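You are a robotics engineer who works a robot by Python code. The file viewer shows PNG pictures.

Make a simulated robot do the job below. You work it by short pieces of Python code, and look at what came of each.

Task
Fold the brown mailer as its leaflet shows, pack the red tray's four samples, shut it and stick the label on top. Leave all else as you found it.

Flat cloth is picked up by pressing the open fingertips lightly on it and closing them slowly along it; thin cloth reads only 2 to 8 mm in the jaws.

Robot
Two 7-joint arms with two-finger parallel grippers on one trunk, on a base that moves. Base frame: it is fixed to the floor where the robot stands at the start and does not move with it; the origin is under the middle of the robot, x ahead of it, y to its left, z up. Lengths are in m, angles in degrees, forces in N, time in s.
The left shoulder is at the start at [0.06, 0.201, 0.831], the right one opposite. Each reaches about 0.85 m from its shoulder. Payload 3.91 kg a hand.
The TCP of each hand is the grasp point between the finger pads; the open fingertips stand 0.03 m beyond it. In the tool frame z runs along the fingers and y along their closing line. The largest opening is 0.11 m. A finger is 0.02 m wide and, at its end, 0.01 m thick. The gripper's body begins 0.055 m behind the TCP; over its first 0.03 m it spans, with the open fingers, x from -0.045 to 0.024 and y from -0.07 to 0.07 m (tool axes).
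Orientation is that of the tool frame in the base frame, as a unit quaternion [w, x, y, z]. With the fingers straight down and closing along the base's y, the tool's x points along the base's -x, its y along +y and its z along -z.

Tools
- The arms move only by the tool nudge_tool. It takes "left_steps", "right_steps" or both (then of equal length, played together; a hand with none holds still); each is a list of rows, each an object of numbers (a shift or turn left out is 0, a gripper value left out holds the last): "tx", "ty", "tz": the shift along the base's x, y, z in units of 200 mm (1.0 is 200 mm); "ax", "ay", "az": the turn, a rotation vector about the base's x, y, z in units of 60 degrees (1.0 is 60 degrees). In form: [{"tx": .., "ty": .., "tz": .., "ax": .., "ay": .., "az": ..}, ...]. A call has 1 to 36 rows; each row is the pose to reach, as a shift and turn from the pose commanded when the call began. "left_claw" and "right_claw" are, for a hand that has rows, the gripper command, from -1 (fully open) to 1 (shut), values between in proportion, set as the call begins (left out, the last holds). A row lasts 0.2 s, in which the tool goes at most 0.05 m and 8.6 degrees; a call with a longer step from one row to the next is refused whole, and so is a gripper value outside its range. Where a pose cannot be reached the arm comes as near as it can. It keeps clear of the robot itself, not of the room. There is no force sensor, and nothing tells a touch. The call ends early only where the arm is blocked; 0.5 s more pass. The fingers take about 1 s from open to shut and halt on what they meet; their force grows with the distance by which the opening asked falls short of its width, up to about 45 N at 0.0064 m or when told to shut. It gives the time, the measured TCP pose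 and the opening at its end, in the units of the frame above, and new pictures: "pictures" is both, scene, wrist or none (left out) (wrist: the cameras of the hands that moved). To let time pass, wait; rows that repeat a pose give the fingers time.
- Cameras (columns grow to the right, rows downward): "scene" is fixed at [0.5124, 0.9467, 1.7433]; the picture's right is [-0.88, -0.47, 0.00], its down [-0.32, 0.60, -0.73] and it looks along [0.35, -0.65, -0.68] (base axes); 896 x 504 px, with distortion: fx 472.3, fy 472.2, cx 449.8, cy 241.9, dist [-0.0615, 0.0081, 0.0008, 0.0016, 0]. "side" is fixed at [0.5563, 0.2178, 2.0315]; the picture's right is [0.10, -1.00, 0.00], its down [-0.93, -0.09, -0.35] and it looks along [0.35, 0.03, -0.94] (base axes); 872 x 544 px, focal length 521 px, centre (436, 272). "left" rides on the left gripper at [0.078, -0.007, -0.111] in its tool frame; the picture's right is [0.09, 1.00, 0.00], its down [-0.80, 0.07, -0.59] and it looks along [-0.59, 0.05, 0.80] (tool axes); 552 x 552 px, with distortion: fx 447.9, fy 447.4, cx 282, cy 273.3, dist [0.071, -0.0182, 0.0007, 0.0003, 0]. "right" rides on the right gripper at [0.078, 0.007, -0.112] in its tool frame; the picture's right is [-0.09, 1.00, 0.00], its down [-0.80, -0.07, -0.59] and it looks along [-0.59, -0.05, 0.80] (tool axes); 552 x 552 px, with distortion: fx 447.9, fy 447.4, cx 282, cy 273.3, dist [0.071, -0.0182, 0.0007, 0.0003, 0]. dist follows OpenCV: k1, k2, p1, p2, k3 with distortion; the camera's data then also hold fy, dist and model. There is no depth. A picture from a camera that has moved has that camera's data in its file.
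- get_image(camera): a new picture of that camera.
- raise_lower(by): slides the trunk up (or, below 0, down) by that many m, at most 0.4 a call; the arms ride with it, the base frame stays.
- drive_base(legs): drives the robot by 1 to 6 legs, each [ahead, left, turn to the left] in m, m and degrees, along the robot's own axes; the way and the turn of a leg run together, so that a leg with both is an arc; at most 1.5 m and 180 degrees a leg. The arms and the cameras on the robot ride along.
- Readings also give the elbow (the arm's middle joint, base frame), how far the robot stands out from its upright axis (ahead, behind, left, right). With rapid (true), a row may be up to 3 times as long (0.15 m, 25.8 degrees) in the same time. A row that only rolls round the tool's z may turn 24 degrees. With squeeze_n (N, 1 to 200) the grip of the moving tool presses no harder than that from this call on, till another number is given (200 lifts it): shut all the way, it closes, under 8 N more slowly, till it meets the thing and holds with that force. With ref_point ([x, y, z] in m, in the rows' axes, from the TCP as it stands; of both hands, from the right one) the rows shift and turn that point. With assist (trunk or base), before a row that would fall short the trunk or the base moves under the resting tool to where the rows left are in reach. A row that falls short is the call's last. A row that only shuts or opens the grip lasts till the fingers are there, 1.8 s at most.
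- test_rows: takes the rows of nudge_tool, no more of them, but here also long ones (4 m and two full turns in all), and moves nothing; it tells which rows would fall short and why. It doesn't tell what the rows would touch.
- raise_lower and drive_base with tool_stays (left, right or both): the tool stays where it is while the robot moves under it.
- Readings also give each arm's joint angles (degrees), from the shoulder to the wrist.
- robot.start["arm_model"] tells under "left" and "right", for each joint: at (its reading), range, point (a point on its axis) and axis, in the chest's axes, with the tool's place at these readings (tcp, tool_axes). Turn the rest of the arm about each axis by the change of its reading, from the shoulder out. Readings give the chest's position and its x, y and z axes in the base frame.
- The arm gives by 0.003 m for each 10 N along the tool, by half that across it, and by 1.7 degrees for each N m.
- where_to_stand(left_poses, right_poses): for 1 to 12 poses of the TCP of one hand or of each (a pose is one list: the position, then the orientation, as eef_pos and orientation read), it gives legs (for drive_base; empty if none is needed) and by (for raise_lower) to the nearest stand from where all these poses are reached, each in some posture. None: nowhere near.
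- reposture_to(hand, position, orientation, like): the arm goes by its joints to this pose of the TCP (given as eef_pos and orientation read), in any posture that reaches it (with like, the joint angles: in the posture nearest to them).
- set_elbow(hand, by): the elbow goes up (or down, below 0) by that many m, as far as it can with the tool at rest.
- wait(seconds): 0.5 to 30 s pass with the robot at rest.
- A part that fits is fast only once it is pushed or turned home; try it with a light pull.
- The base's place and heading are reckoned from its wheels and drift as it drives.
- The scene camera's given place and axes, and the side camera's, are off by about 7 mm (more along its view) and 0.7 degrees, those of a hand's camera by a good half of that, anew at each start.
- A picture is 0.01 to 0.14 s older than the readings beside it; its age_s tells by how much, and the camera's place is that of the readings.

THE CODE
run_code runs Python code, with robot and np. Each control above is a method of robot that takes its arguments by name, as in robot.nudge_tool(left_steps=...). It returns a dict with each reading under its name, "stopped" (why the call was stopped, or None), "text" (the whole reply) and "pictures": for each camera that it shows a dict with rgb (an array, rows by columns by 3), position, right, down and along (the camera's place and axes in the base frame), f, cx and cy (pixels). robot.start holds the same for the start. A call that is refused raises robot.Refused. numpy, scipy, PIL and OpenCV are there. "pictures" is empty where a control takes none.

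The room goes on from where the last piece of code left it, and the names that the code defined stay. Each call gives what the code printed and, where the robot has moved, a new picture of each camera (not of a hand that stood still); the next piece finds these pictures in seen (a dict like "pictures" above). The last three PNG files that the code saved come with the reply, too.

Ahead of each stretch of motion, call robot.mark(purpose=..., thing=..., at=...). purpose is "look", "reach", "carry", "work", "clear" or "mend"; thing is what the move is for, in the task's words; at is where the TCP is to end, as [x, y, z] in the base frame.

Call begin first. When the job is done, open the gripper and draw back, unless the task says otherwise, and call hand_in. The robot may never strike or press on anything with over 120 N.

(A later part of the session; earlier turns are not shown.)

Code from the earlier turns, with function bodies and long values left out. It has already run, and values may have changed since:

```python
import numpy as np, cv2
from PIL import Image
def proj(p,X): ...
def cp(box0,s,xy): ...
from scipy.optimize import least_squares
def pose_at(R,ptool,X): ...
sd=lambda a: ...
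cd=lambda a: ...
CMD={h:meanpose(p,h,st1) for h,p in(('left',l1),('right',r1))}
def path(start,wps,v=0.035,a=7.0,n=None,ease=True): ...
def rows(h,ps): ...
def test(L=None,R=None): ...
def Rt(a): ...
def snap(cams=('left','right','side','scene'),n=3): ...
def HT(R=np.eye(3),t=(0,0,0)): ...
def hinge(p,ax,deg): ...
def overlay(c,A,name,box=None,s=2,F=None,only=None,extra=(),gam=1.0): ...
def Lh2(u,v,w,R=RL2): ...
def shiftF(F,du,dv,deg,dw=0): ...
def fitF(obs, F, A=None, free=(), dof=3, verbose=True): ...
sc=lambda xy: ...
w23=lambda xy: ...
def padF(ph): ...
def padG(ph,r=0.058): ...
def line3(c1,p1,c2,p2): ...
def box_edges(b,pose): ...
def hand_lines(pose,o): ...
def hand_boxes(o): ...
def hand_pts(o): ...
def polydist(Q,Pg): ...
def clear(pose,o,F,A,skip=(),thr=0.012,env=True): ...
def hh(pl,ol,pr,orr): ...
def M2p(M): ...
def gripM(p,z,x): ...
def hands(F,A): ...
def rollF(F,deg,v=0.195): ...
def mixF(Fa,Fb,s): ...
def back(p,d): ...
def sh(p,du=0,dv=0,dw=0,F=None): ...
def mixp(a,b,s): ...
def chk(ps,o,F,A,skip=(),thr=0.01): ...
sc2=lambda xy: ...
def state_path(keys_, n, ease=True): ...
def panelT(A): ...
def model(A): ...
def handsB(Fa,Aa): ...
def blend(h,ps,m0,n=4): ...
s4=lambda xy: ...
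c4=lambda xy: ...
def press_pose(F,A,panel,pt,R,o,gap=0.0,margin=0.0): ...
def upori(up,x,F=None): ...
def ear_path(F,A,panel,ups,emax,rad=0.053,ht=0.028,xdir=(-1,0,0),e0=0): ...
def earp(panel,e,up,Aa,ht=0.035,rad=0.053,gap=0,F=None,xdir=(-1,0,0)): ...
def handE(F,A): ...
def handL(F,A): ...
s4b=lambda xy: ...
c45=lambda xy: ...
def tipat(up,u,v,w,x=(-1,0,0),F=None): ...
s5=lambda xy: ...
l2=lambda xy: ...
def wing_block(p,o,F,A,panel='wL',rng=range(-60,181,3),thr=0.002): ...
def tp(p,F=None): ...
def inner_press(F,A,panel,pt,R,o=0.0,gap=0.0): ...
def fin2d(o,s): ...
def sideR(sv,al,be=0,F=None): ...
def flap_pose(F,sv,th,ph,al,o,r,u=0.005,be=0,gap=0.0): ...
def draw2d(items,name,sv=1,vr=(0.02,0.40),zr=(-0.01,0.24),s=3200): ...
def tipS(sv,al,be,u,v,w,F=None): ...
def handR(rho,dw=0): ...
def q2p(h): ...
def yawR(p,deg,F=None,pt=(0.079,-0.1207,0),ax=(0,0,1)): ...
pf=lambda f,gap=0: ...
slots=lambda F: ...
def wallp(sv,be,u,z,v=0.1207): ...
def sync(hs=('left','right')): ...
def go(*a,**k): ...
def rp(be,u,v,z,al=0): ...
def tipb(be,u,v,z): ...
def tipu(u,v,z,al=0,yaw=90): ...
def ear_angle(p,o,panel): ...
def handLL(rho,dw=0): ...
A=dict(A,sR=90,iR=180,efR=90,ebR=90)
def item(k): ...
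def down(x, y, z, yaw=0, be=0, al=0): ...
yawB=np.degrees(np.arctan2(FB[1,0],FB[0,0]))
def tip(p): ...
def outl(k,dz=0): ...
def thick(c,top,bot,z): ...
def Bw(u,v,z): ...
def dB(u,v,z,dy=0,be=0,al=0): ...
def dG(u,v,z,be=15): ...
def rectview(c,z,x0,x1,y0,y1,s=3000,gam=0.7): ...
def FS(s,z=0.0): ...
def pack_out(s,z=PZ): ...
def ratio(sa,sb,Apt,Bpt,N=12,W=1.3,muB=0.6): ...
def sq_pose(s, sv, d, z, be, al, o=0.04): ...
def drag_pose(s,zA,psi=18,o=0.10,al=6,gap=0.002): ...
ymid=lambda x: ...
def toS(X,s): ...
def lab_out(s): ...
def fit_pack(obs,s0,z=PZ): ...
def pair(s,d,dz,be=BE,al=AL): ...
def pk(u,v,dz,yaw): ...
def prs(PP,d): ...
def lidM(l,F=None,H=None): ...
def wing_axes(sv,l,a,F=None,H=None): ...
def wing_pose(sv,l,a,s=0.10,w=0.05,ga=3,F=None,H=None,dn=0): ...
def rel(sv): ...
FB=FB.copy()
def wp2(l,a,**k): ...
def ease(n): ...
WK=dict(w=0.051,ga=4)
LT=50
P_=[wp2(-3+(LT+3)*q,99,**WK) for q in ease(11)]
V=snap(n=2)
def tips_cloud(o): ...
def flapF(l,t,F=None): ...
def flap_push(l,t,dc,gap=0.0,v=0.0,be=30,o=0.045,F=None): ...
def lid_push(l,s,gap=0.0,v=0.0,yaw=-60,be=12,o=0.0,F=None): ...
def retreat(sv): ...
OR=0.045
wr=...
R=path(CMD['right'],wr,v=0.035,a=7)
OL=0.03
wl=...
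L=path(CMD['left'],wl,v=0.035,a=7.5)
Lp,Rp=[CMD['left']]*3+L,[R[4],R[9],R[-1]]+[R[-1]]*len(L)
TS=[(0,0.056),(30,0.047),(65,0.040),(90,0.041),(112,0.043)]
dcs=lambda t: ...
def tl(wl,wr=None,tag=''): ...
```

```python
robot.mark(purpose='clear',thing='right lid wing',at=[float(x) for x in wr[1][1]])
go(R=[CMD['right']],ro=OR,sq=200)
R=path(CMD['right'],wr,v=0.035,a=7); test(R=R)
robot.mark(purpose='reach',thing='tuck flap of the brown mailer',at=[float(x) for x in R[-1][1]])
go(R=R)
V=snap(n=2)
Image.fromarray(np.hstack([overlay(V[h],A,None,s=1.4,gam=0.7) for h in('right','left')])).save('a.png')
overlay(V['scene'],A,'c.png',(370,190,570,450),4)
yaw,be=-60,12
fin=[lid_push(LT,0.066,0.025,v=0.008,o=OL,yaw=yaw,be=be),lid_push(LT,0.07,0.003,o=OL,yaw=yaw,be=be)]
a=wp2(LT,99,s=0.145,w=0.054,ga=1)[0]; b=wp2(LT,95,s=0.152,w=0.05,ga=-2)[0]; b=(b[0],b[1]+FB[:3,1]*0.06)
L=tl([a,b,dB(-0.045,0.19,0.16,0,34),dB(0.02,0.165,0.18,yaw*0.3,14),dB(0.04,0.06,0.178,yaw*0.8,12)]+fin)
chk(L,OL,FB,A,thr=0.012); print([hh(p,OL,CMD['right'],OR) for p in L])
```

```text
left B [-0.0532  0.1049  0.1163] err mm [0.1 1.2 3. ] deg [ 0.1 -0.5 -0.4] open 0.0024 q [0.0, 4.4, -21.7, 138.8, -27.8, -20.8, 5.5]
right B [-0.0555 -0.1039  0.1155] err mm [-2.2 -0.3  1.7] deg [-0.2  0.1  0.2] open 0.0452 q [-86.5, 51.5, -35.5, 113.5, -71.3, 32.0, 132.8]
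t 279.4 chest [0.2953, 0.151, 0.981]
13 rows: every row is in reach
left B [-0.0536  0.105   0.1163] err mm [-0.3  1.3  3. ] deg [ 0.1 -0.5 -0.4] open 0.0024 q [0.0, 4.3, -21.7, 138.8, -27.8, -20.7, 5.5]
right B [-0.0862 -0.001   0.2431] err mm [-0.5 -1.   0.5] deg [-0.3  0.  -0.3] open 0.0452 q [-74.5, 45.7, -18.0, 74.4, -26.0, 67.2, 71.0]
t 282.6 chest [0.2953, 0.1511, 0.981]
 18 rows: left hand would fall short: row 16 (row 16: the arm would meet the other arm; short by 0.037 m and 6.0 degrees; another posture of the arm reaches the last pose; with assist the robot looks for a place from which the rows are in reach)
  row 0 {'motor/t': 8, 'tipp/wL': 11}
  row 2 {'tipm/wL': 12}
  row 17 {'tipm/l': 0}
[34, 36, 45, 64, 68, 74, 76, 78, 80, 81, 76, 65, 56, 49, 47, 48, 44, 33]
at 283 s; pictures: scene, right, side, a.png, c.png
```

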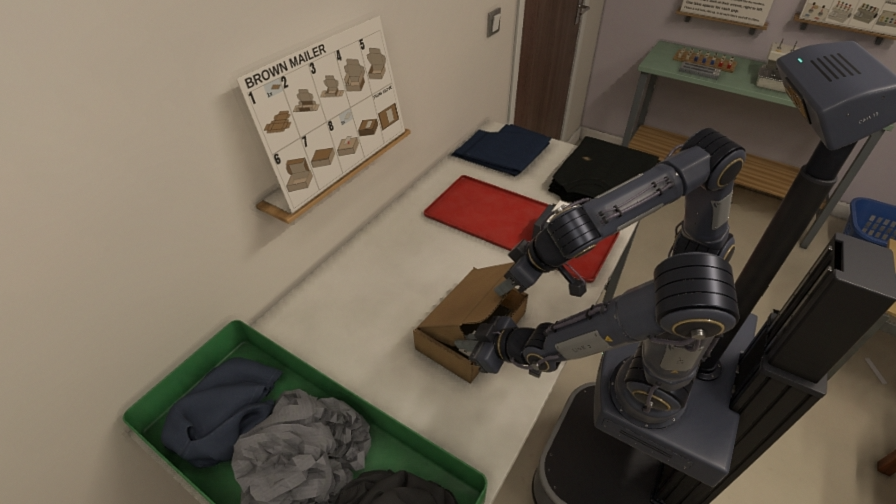

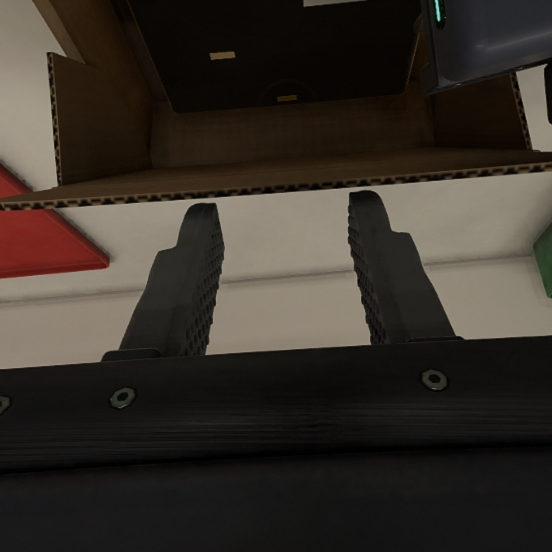

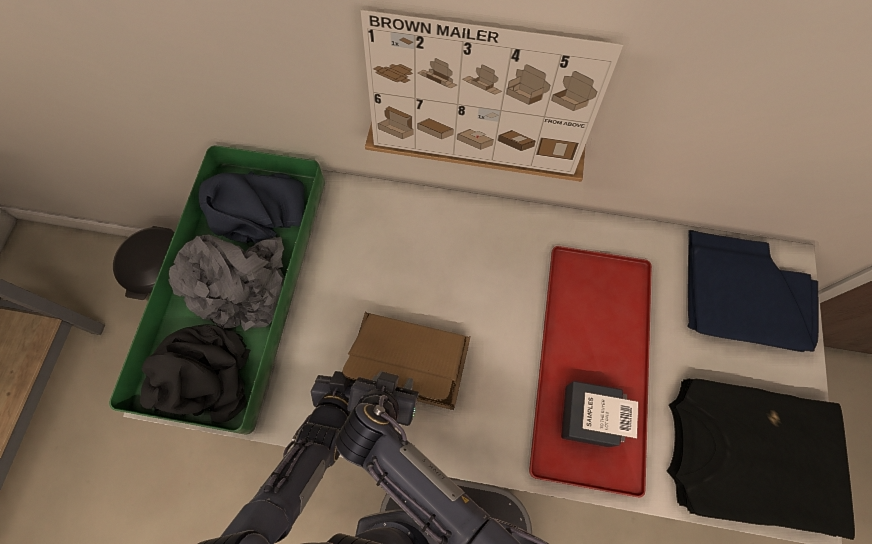

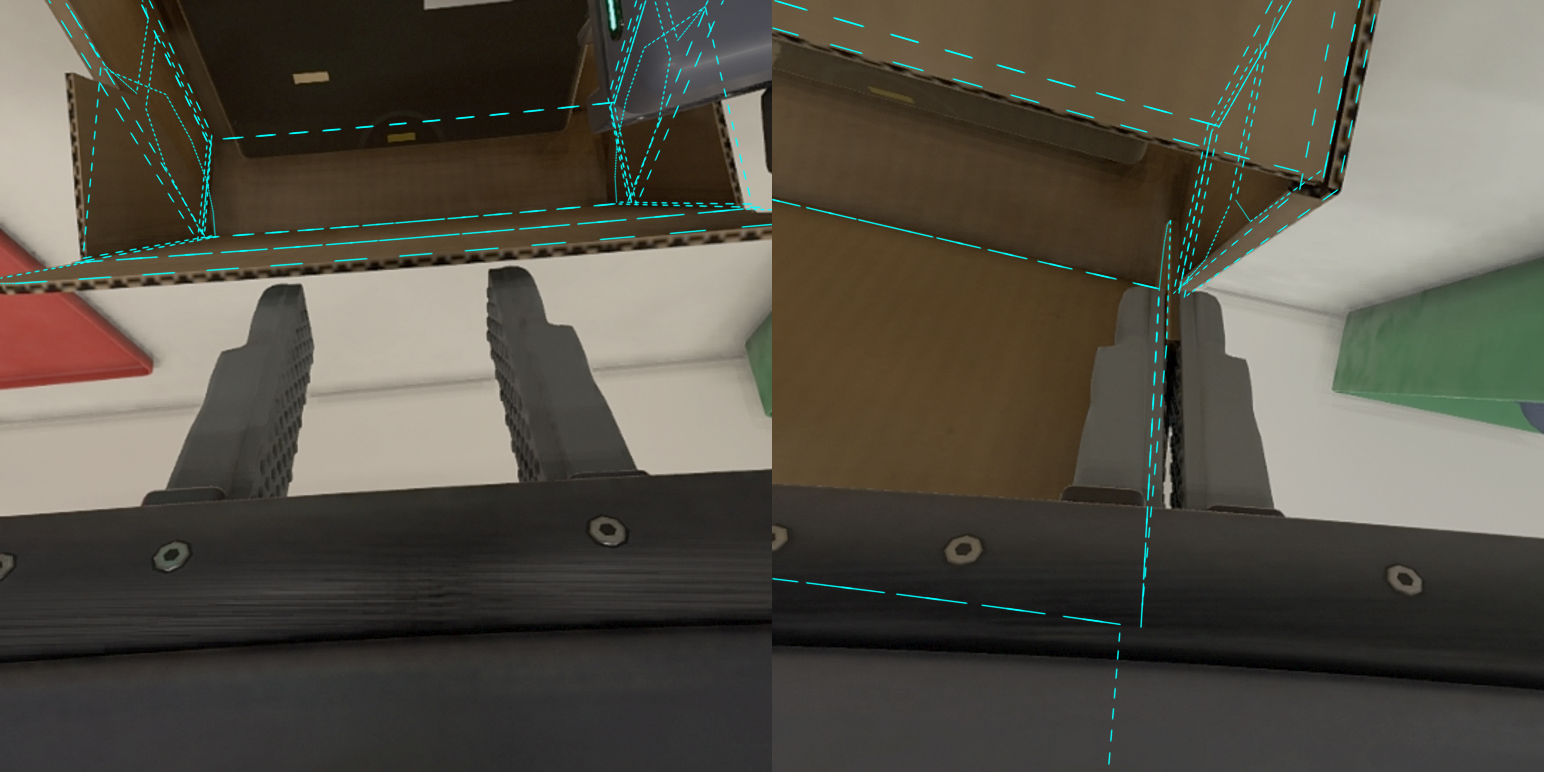

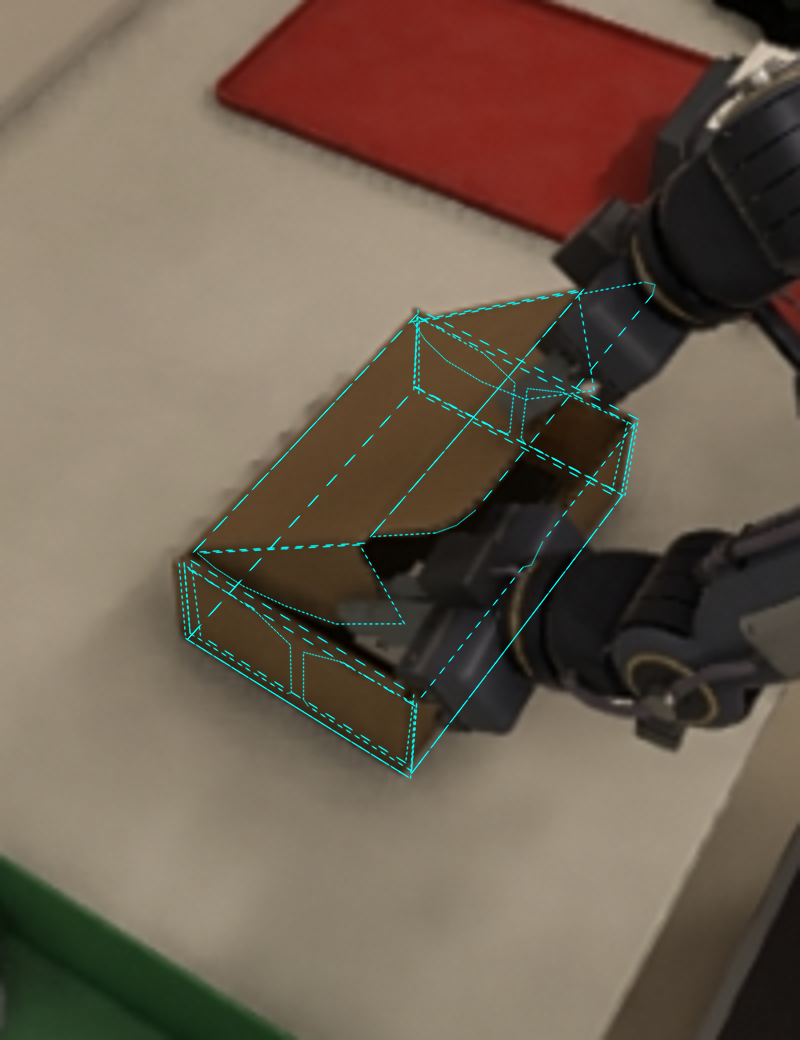

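```python
def left_to_lid(yaw,be,v0):
    fin=[lid_push(LT,0.066,0.025,v=v0+0.012,o=OL,yaw=yaw,be=be),lid_push(LT,0.07,0.003,v=v0,o=OL,yaw=yaw,be=be)]
    return [a,b,dB(-0.045,0.19,0.16,-5,36),dB(0.02,0.17,0.18,yaw*0.45,be*0.8),dB(0.042,0.07,0.178,yaw*0.85,be)]+fin
for yaw,be,v0 in ((-70,28,0.0),(-85,28,0.0),(-85,35,0.01),(-60,35,0.015),(-100,28,0.0)):
    L=tl(left_to_lid(yaw,be,v0),tag=str((yaw,be,v0)))
    chk(L[3:-1],OL,FB,A,thr=0.012)
    Ls=[L[i] for i in range(1,len(L)-1,2)]+[L[-1]]
    R2=[CMD['right']]*len(Ls)+[flap_push(LT,t,dcs(t)) for t in (30,60,90,112)]+[flap_push(l,110,0.042) for l in (60,69)]
    L2=Ls+[L[-1]]*4+[lid_push(l,0.07,v=v0,o=OL,yaw=yaw,be=be) for l in (60,69)]
    test(L2,R2); print(min(hh(p,OL,q,OR) for p,q in zip(L2[-7:],R2[-7:])))
```

```text
(-70, 28, 0.0) 18 rows: every row is in reach
  row 13 {'tipm/l': 12}
15 rows: left hand would fall short: row 8 (row 8: joint 1 at its end (1 is at the shoulder); short by 0.004 m and 1.0 degrees; another posture of the arm reaches the last pose; with assist the robot looks for a place from which the rows are in reach)
28
(-85, 28, 0.0) 20 rows: left hand would fall short: row 18, 19, 20 (row 18: joint 1 at its end (1 is at the shoulder); short by 0.032 m and 5.0 degrees; another posture of the arm reaches the last pose; with assist the robot looks for a place from which the rows are in reach)
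  row 15 {'tipm/l': 11}
16 rows: left hand would fall short: row 9, 10, 11, 12, 13, 14 (row 9: joint 1 at its end (1 is at the shoulder); short by 0.03 m and 6.0 degrees; another posture of the arm reaches the last pose; with assist the robot looks for a place from which the rows are in reach)
38
(-85, 35, 0.01) 19 rows: every row is in reach
  row 14 {'tipm/l': 12}
16 rows: every row is in reach
42
(-60, 35, 0.015) 16 rows: every row is in reach
  row 11 {'tipm/l': 12}
14 rows: every row is in reach
23
(-100, 28, 0.0) 21 rows: left hand would fall short: row 18 (row 18: the arm would meet the other arm; short by 0.007 m and 2.0 degrees; another posture of the arm reaches the last pose; with assist the robot looks for a place from which the rows are in reach)
  row 16 {'tipm/l': 12}
17 rows: left hand would fall short: row 9 (row 9: the arm would meet the other arm; short by 0.008 m and 2.0 degrees; another posture of the arm reaches the last pose; with assist the robot looks for a place from which the rows are in reach)
46
at 283 s; pictures: scene, side
```

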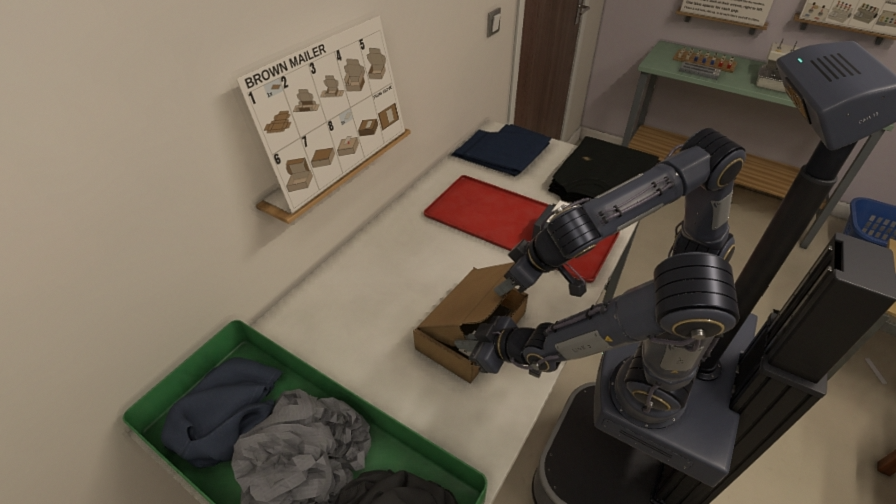

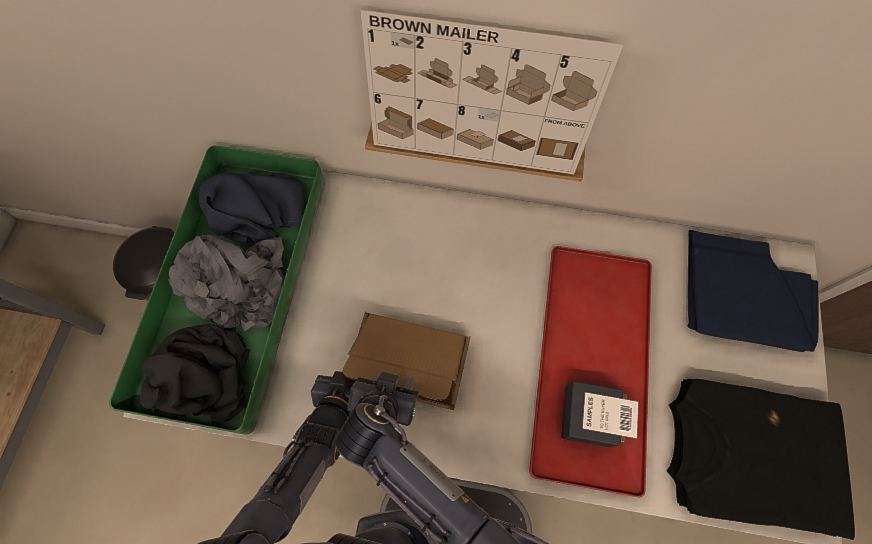

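```python
def left_to_lid(yaw,be,v0,j=0):
    r=np.random.RandomState(j); n=lambda:(r.randn()*0.002 if j else 0)
    a1=wp2(LT,99,s=0.126,w=0.055,ga=0)[0]; a2=wp2(LT,97,s=0.147,w=0.056,ga=-8)[0]; a2=(a2[0],a2[1]+FB[:3,1]*0.004)
    b1=wp2(LT,93,s=0.152,w=0.054,ga=-15)[0]; b1=(b1[0],b1[1]+FB[:3,1]*(0.055+n()))
    fin=[lid_push(LT,0.062,0.028,v=v0+0.014,o=OL,yaw=yaw,be=be),lid_push(LT,0.07,0.003,v=v0,o=OL,yaw=yaw,be=be)]
    return [a1,a2,b1,dB(-0.03+n(),0.185+n(),0.155,-12,28),dB(0.03+n(),0.165+n(),0.178,yaw*0.5,be*0.75),dB(0.05,0.07+n(),0.178,yaw*0.87,be)]+fin
for yaw,be,v0 in ((-80,33,0.01),(-85,35,0.01),(-72,33,0.012)):
    for j in range(4): L=tl(left_to_lid(yaw,be,v0,j),tag=str((yaw,be,v0)))
    L=path(CMD['left'],left_to_lid(yaw,be,v0),v=0.035,a=7.5)
    chk(L[:-1],OL,FB,A,thr=0.009); print([hh(p,OL,CMD['right'],OR) for p in L])
```

```text
(-80, 33, 0.01) 18 rows: every row is in reach
(-80, 33, 0.01) 18 rows: every row is in reach
(-80, 33, 0.01) 18 rows: every row is in reach
(-80, 33, 0.01) 18 rows: every row is in reach
  row 0 {'motor/t': 7}
  row 1 {'motor/t': 5}
[34, 31, 29, 49, 65, 77, 84, 91, 98, 103, 102, 96, 87, 77, 72, 65, 54, 40]
(-85, 35, 0.01) 19 rows: every row is in reach
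(-85, 35, 0.01) 19 rows: every row is in reach
(-85, 35, 0.01) 19 rows: every row is in reach
(-85, 35, 0.01) 19 rows: every row is in reach
  row 0 {'motor/t': 7}
  row 1 {'motor/t': 4}
[34, 31, 28, 47, 64, 76, 83, 90, 97, 103, 105, 103, 98, 89, 80, 75, 69, 56, 43]
(-72, 33, 0.012) 17 rows: every row is in reach
(-72, 33, 0.012) 17 rows: every row is in reach
(-72, 33, 0.012) 17 rows: every row is in reach
(-72, 33, 0.012) 18 rows: every row is in reach
  row 0 {'motor/t': 7}
  row 1 {'motor/t': 5}
[34, 31, 29, 49, 65, 77, 84, 92, 99, 101, 94, 85, 74, 67, 60, 48, 35]
at 283 s; pictures: scene, side
```

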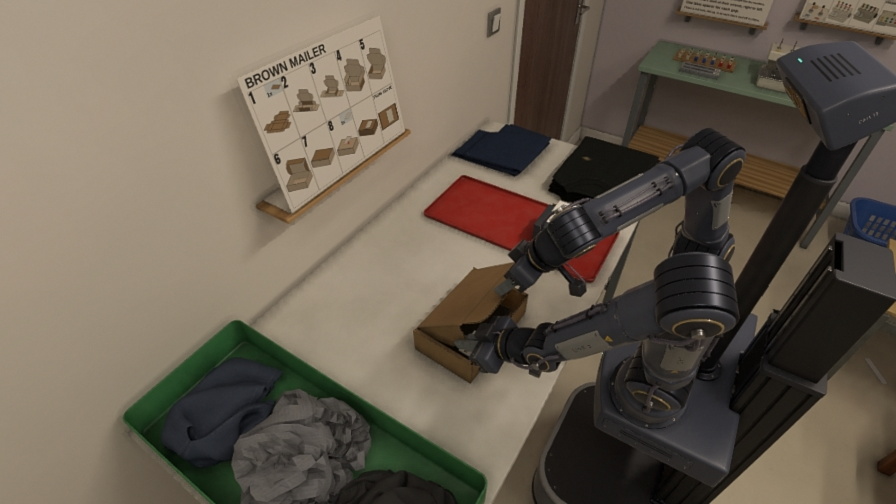

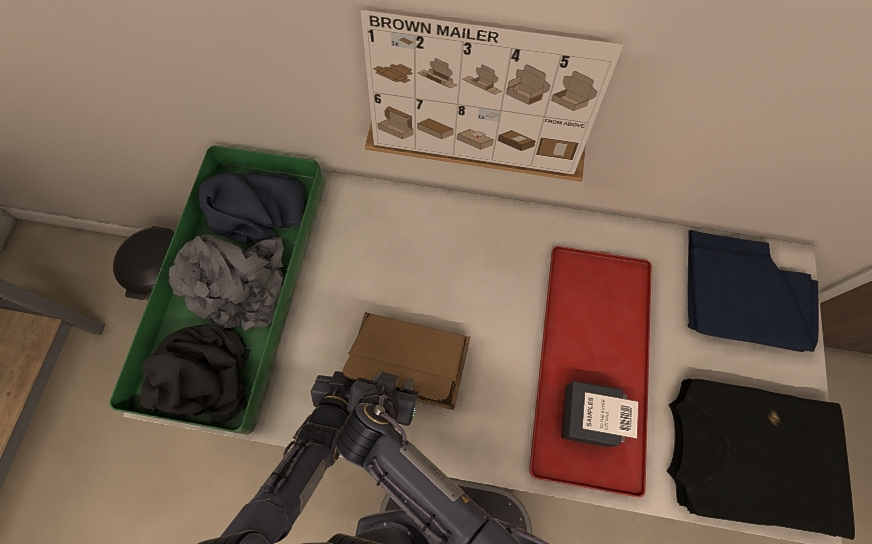

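```python
LY,LB,LV=-82,34,0.01
robot.mark(purpose='clear',thing='left lid wing',at=[float(x) for x in left_to_lid(LY,LB,LV)[2][1]])
go(L=[CMD['left']],lo=OL,sq=200)
L=path(CMD['left'],left_to_lid(LY,LB,LV),v=0.035,a=7.5)
t_=robot.test_rows(left_steps=rows('left',L)); print(t_['text'])
if 'every row' in t_['text']:
    robot.mark(purpose='reach',thing='lid of the brown mailer',at=[float(x) for x in L[-1][1]])
    go(L=L)
A.update(wL=88,wR=88)
V=snap(n=2)
Image.fromarray(np.hstack([overlay(V[h],A,None,s=1.4,gam=0.7) for h in('right','left')])).save('a.png')
overlay(V['scene'],A,'c.png',(370,190,570,450),4)
overlay(V['side'],A,'b.png',(270,260,560,440),5)
```

```text
left B [-0.0534  0.1052  0.1163] err mm [-0.2  1.5  3. ] deg [-0.2  0.2 -0.3] open 0.0302 q [0.0, 4.4, -21.5, 138.7, -28.1, -20.2, 6.1]
right B [-0.0857 -0.0012  0.2433] err mm [-0.  -1.2  0.7] deg [-0.2  0.1 -0. ] open 0.0452 q [-74.5, 45.6, -18.0, 74.5, -26.0, 67.1, 71.0]
t 283.5 chest [0.2956, 0.1513, 0.981]
every row is in reach
left B [0.0389 0.0256 0.1616] err mm [-0.6 -1.   2.9] deg [ 0.1  0.2 -0.2] open 0.0301 q [-7.1, 29.1, -22.2, 83.8, 25.9, 71.6, -107.6]
right B [-0.086  -0.0011  0.243 ] err mm [-0.3 -1.1  0.4] deg [-0.2  0.1 -0. ] open 0.0452 q [-74.6, 45.6, -18.0, 74.6, -26.0, 67.1, 71.1]
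t 288.3 chest [0.2962, 0.1521, 0.9808]
at 288 s; pictures: scene, left, side, a.png, c.png, b.png
```

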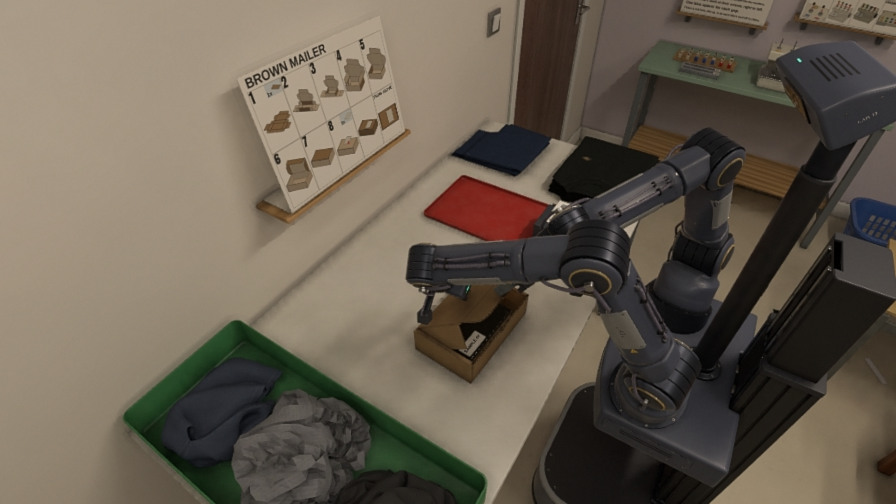

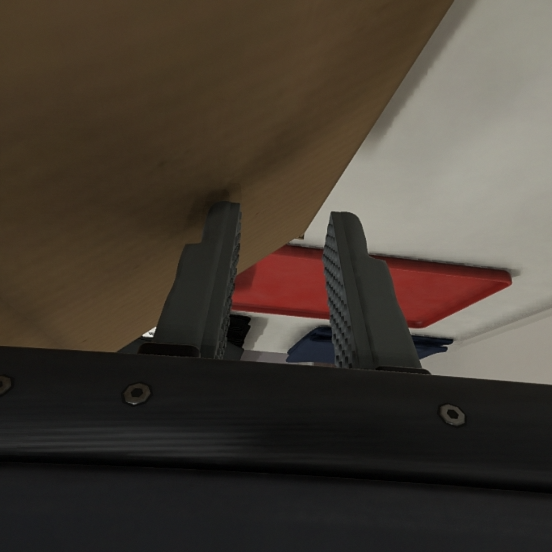

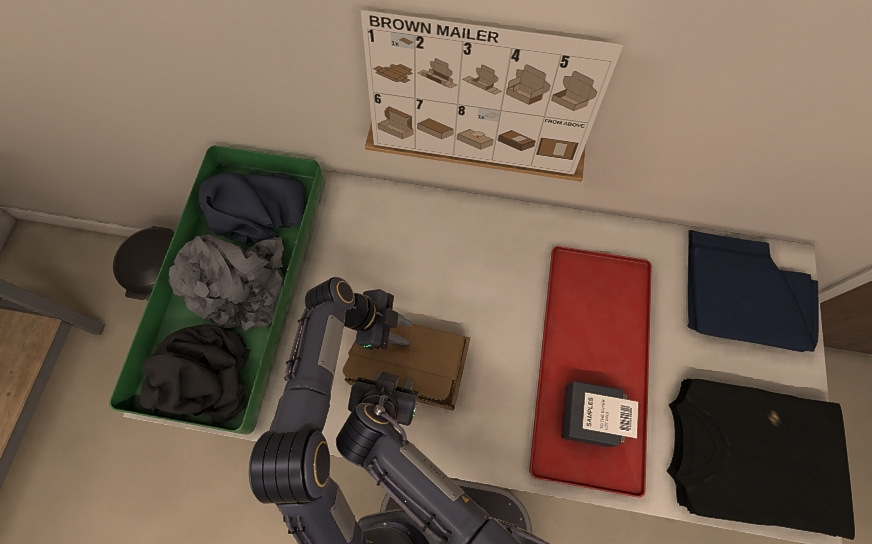

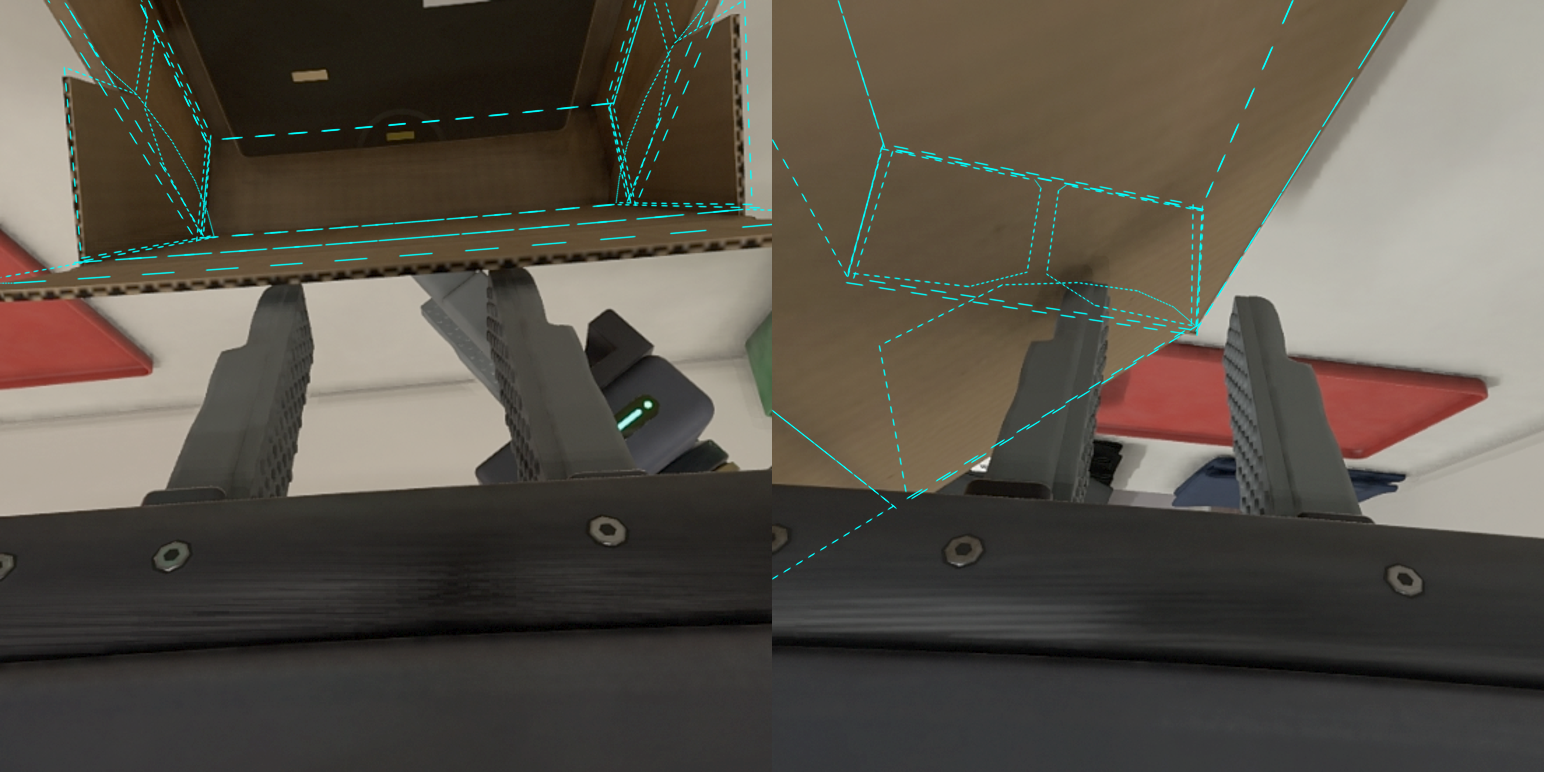

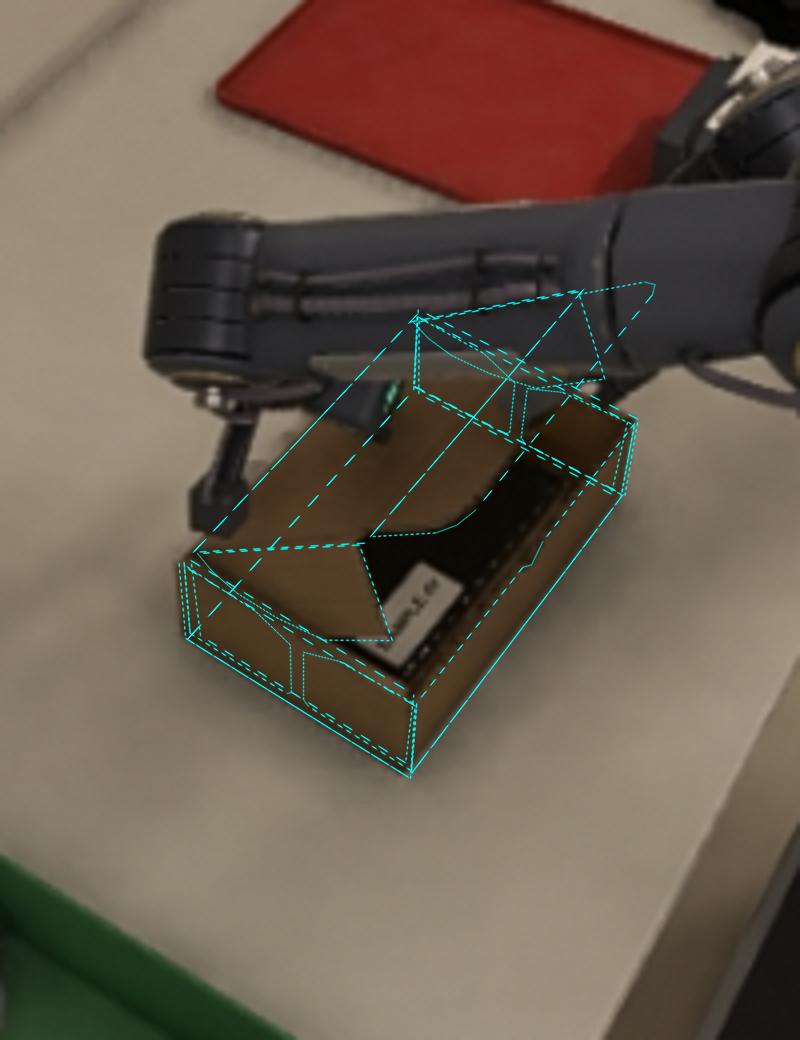

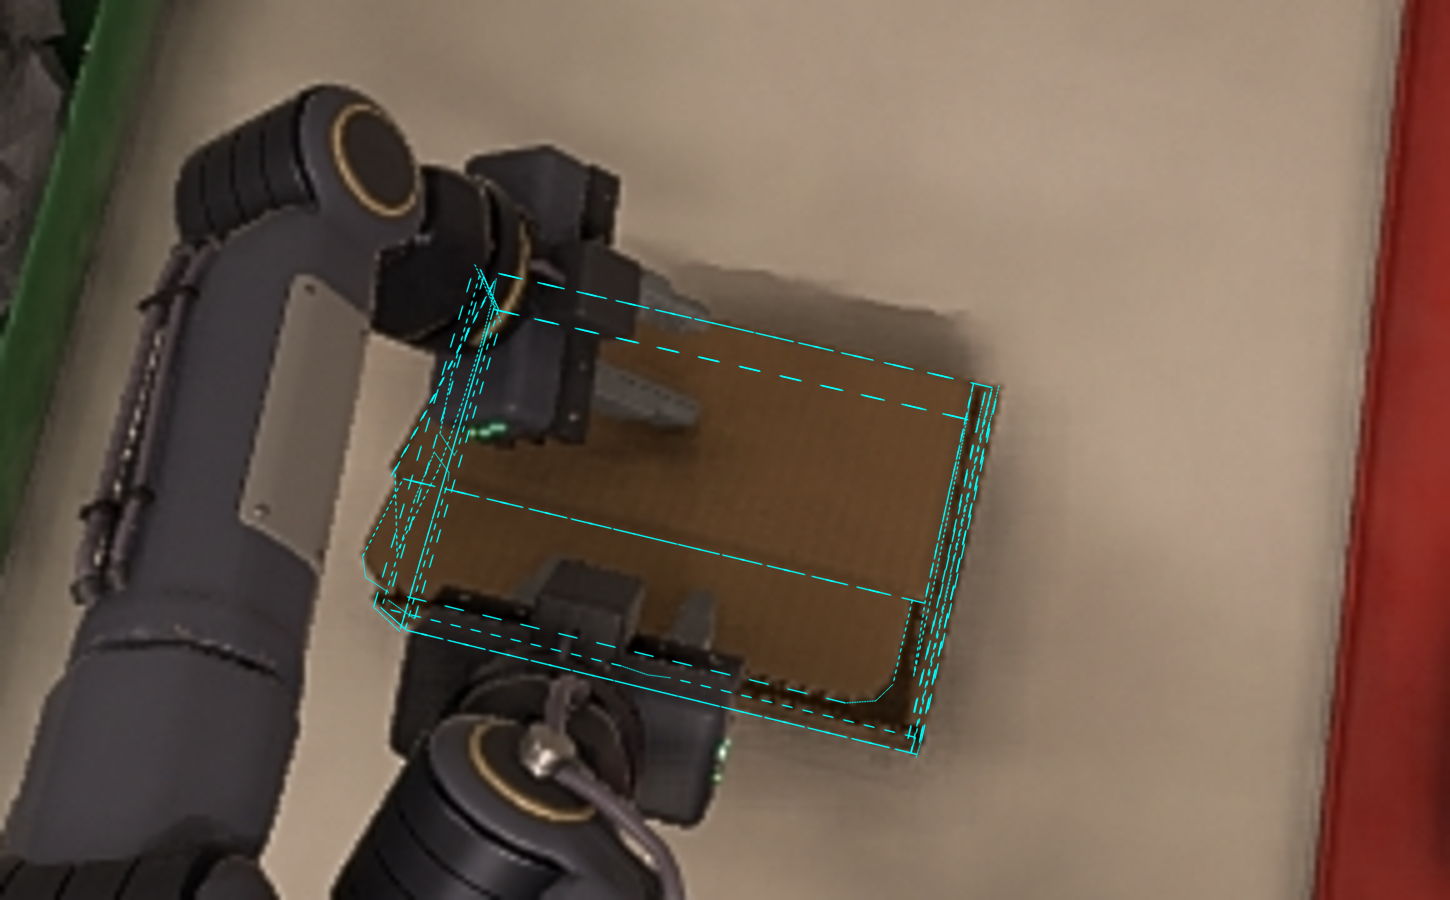

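```python
LT=49.5
R=[flap_push(LT,t,dcs(t)) for t in (3,12,24,36,47,55,58)]
test(R=R)
robot.mark(purpose='work',thing='tuck flap of the brown mailer (fold in)',at=[float(x) for x in flap_push(LT,112,0.043)[1]])
go(R=R)
A.update(l=LT,t=58)
V=snap(n=2)
Image.fromarray(np.hstack([overlay(V[h],A,None,s=1.4,gam=0.7,only=('l','t','wL','wR','f')) for h in('right','left')])).save('a.png')
overlay(V['scene'],A,'c.png',(390,250,560,400),6,only=('l','t','wL','f','sL'))
overlay(V['side'],A,'b.png',(320,280,500,430),6,only=('l','t','f'))
```

```text
7 rows: every row is in reach
left B [0.0376 0.0258 0.1604] err mm [-1.8 -0.9  1.7] deg [ 0.1  0.3 -0.4] open 0.0302 q [-7.0, 29.1, -22.2, 83.8, 25.9, 71.6, -107.7]
right B [-0.0924  0.0001  0.1886] err mm [-0.5  0.1  1.4] deg [-0.4  0.1 -0.3] open 0.0452 q [-75.3, 48.1, -18.5, 81.5, -27.0, 58.9, 76.0]
t 290.2 chest [0.2962, 0.152, 0.9808]
at 290 s; pictures: scene, right, side, a.png, c.png, b.png
```

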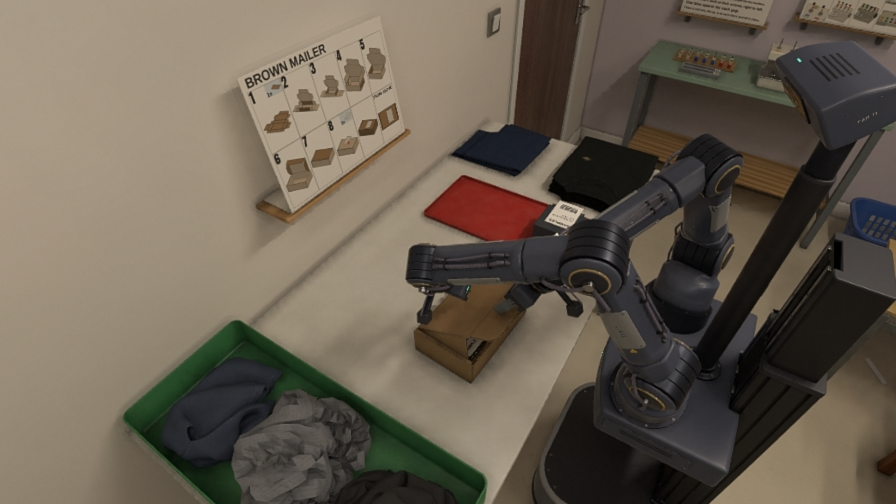

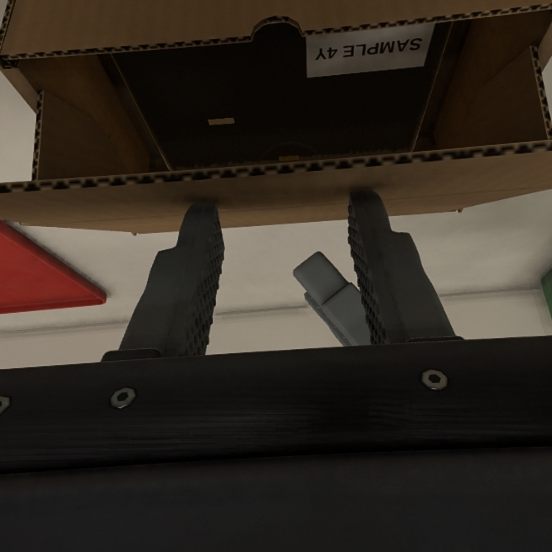

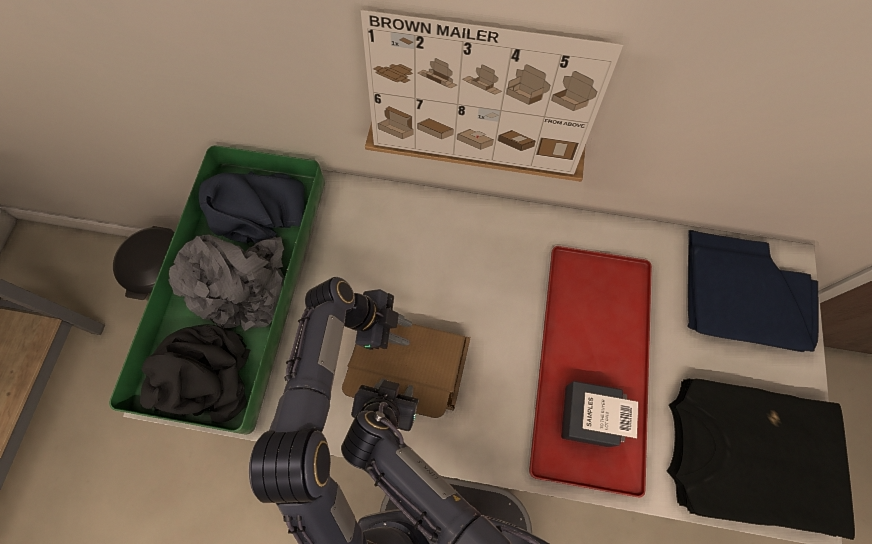

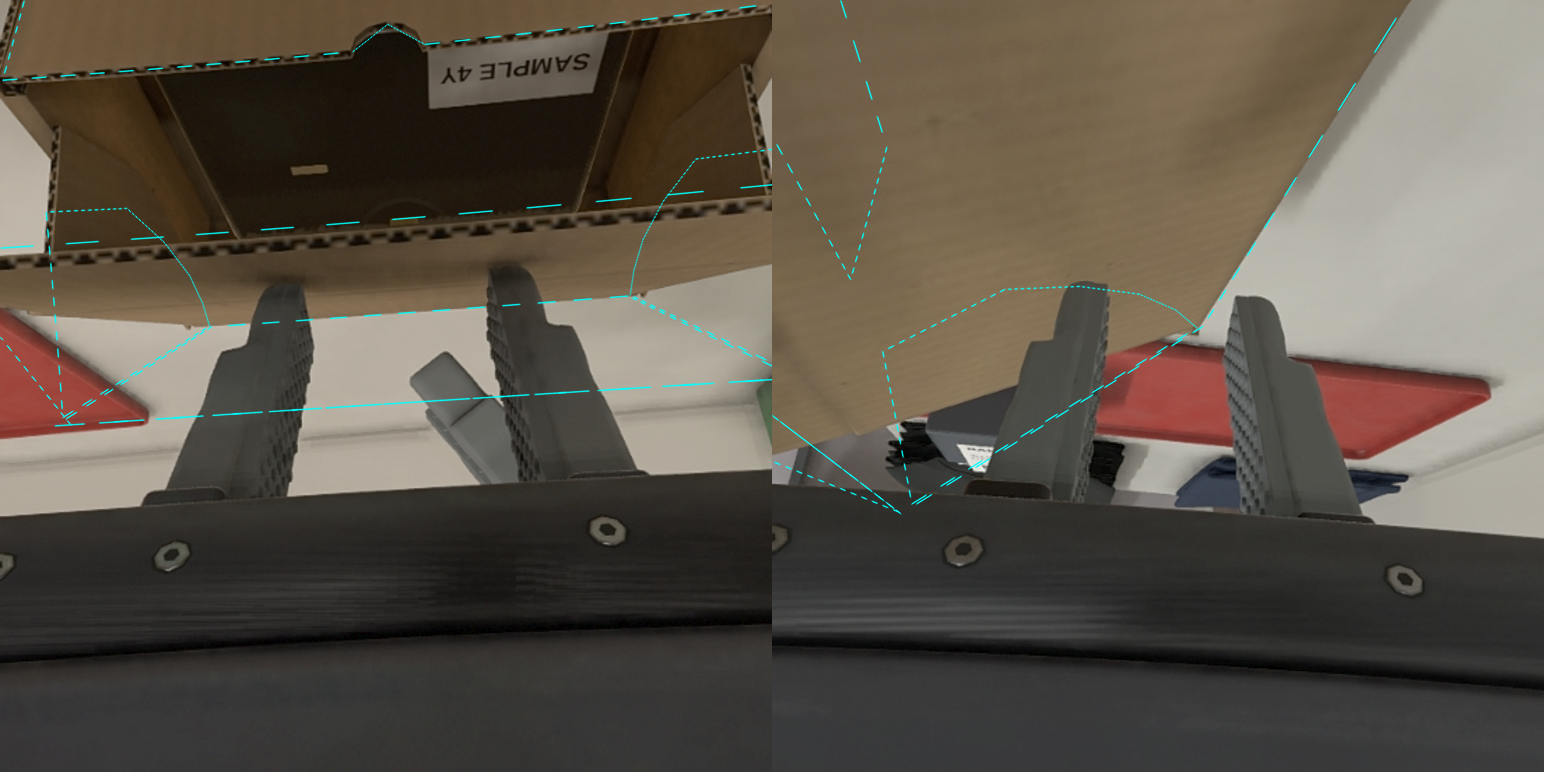

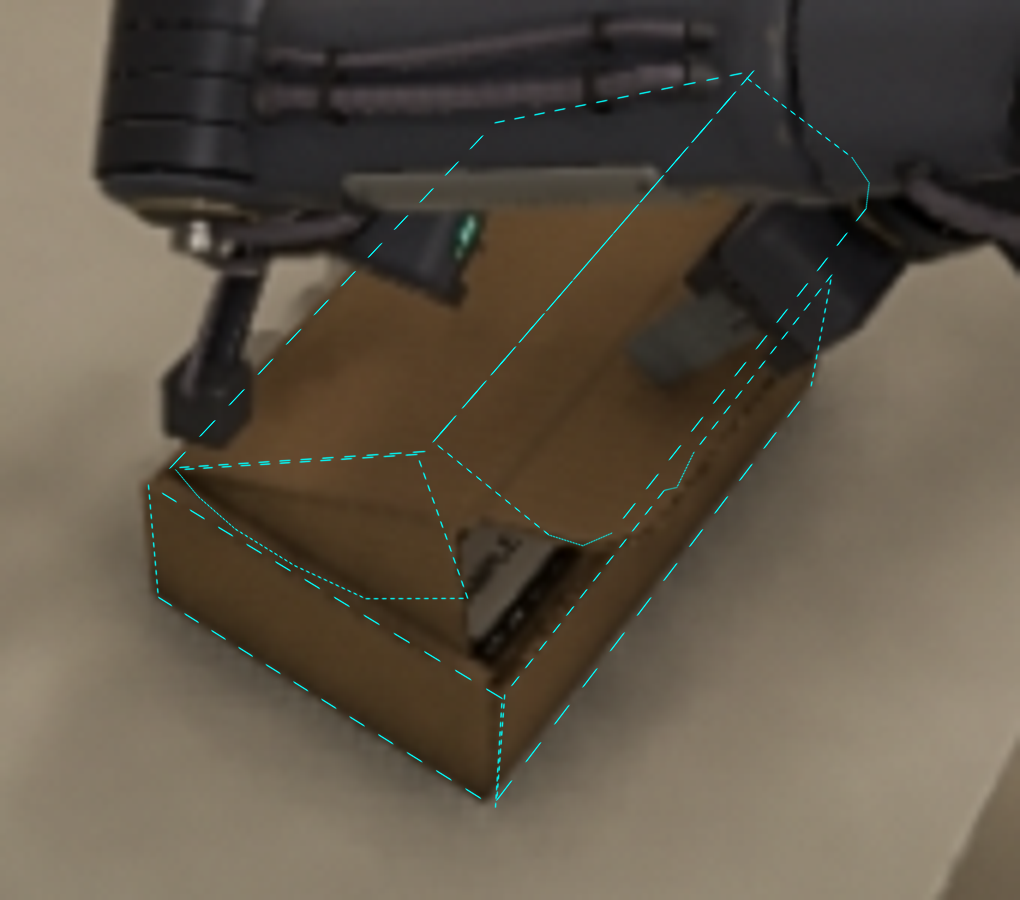

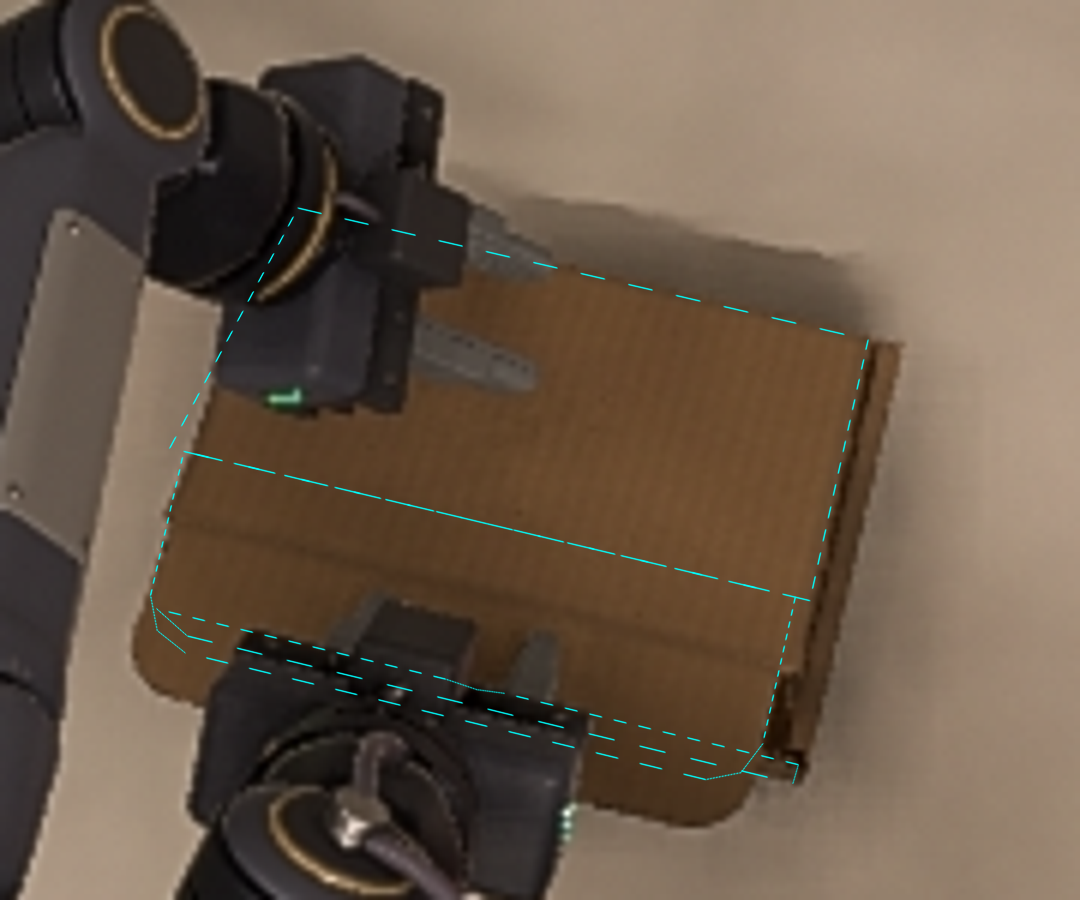

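```python
def lid_pts(l,t,F=None):
    M=lidM(l,F); C,ed,no,ev=flapF(l,t,F); nl=-M[:3,2]
    P=lambda s,v:M[:3,3]+M[:3,0]*s+ev*v+nl*0.0013
    Q=lambda d,v:C+ed*d+ev*v+no*0.0013
    lid=np.array([P(0,.112),P(.153,.112),P(.153,-.112),P(0,-.112),P(0,.112)])
    fl=np.array([Q(0,.107),Q(.05,.107),Q(.061,.102),Q(.066,.091),Q(.066,-.091),Q(.061,-.102),Q(.05,-.107),Q(0,-.107)])
    return [lid,fl]
def line_res(c,P0,P1,uv):
    q=proj(c,P0+(P1-P0)*np.linspace(0,1,60)[:,None]); d=np.linalg.norm(q-uv,axis=1); i=min(max(np.argmin(d),1),58); e=q[i+1]-q[i-1]; e/=np.linalg.norm(e); r=np.array(uv)-q[i]; return r[0]*e[1]-r[1]*e[0]
def fit_lid(obs,x0,free_u=False):
    def res(x):
        F=FB@HT(np.eye(3),(x[2],0,0)); lid,fl=lid_pts(x[0],x[1],F); out=[]
        for c,k,uv in obs:
            a,b={'crease':(lid[1],lid[2]),'tip':(fl[3],fl[4]),'sideR':(lid[2],lid[3]),'sideL':(lid[0],lid[1]),'hinge':(lid[3],lid[4])}[k]; out.append(line_res(c,a,b,uv))
        out.append(x[2]*(1 if free_u else 1e5)); return out
    r=least_squares(res,list(x0)+[0],x_scale=[1,1,1e-3]); print('l,t,du',r.x.round(3),np.round(r.fun,1)); return r.x
x=fit_lid([(V['right'],'tip',np.array((100,260))/1.4),(V['right'],'tip',np.array((650,216))/1.4),(V['left'],'sideR',np.array((860-772,432))/1.4),(V['side'],'crease',cp((320,280),6,(300,551))),(V['side'],'crease',cp((320,280),6,(700,648))),(V['side'],'tip',cp((320,280),6,(620,815))),(V['scene'],'crease',cp((390,250),6,(540,440)))],(64,5))
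def clamp_pose(l,inter=0.004,o=0.05,lb=30,v0=0.01,s0=0.006,F=None):
    M=lidM(l,F); es,ev,no=M[:3,0],M[:3,1],-M[:3,2]; up=no*cd(lb)+ev*sd(lb); x=ev*cd(lb)-no*sd(lb); z=-up; R=np.c_[x,np.cross(z,x),z]
    sy=-np.sign(R[:,1]@es)
    p=pose_at(R,(0.0095,sy*o/2,0.0295),M[:3,3]+es*s0+ev*v0+no*0.0013)
    d=(no+np.array([0,0,1.]))/np.linalg.norm(no+np.array([0,0,1.]))
    return (R,p[1]-d*inter-np.array([0,0,0.002]))
def edge_push(l,t,be,gap=0.0,h=0.009,v=-0.012,F=None):
    C,ed,no,ev=flapF(l,t,F); R=down(0,0,0,yawB,be)[0]; E=C+ed*0.066+ev*v
    n=R[:,0]; E=E+n*(abs(no@n)*0.0013+gap)
    p=pose_at(R,(-0.01,0,0.03-h),E); return (R,p[1]-np.array([0,0,0.001]))
OL=0.05; LC=58
for lb in (34,25):
    L=path(CMD['left'],[clamp_pose(LC,-0.025,lb=lb),clamp_pose(LC,-0.003,lb=lb),clamp_pose(LC,lb=lb)],v=0.025)
    seqR=[(58,3,-15),(59,30,-15),(59.5,60,-12),(60,90,-6),(60,105,0)]
    R=[dB(-0.095,-0.006,0.195,0,15),edge_push(58,3,-15,0.015)]+[edge_push(*q) for q in seqR]
    Lp=L+[L[-1]]*len(R)+[clamp_pose(l,lb=lb) for l in (66,73)]; Rp=[CMD['right']]*len(L)+R+[R[-1]]*2
    print(lb); test(Lp,Rp); print([hh(p,OL,q,OR) for p,q in zip(Lp,Rp)])
for q in seqR: p=edge_push(*q); print(q,tp(p),clear(p,OR,FB,dict(A,l=q[0],t=q[1]),thr=0.012))
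print(clear(L[-1],OL,FB,dict(A,l=58,t=3),thr=0.015),clear(clamp_pose(90),OL,FB,dict(A,l=90,t=90),thr=0.015))
```

```text
l,t,du [63.592  1.162 -0.   ] [ 0.1  0.   0.1 -0.1 -0.3 -1.8  0.6 -0. ]
34
17 rows: every row is in reach
[68, 82, 94, 101, 105, 107, 106, 107, 133, 136, 122, 118, 108, 84, 77, 72, 59]
25
18 rows: every row is in reach
[67, 80, 92, 99, 103, 106, 107, 107, 107, 133, 135, 120, 116, 106, 84, 76, 69, 55]
(58, 3, -15) [-0.1198 -0.012   0.1786] {'tipp/t': 1, 'tipm/t': 1}
(59, 30, -15) [-0.1294 -0.012   0.1454] {'tipp/t': 0, 'tipm/t': 0}
(59.5, 60, -12) [-0.1218 -0.012   0.1101] {'tipp/t': 0, 'finp/t': 10, 'tipm/t': 0, 'finm/t': 10}
(60, 90, -6) [-0.0976 -0.012   0.0831] {'tipp/f': 11, 'tipp/t': 0, 'finp/t': 4, 'tipm/f': 11, 'tipm/t': 0, 'finm/t': 4}
(60, 105, 0) [-0.0808 -0.012   0.0752] {'body/l': 11, 'body/t': 11, 'tipp/f': 3, 'tipp/t': 0, 'finp/t': 2, 'tipm/f': 3, 'tipm/t': 0, 'finm/t': 2}
{'tipp/b': 0, 'tipp/l': 0, 'tipm/l': 0} {'tipp/b': 0, 'tipp/l': 0, 'finp/l': 15, 'tipm/l': 0, 'finm/l': 15}
at 290 s; pictures: scene, side
```

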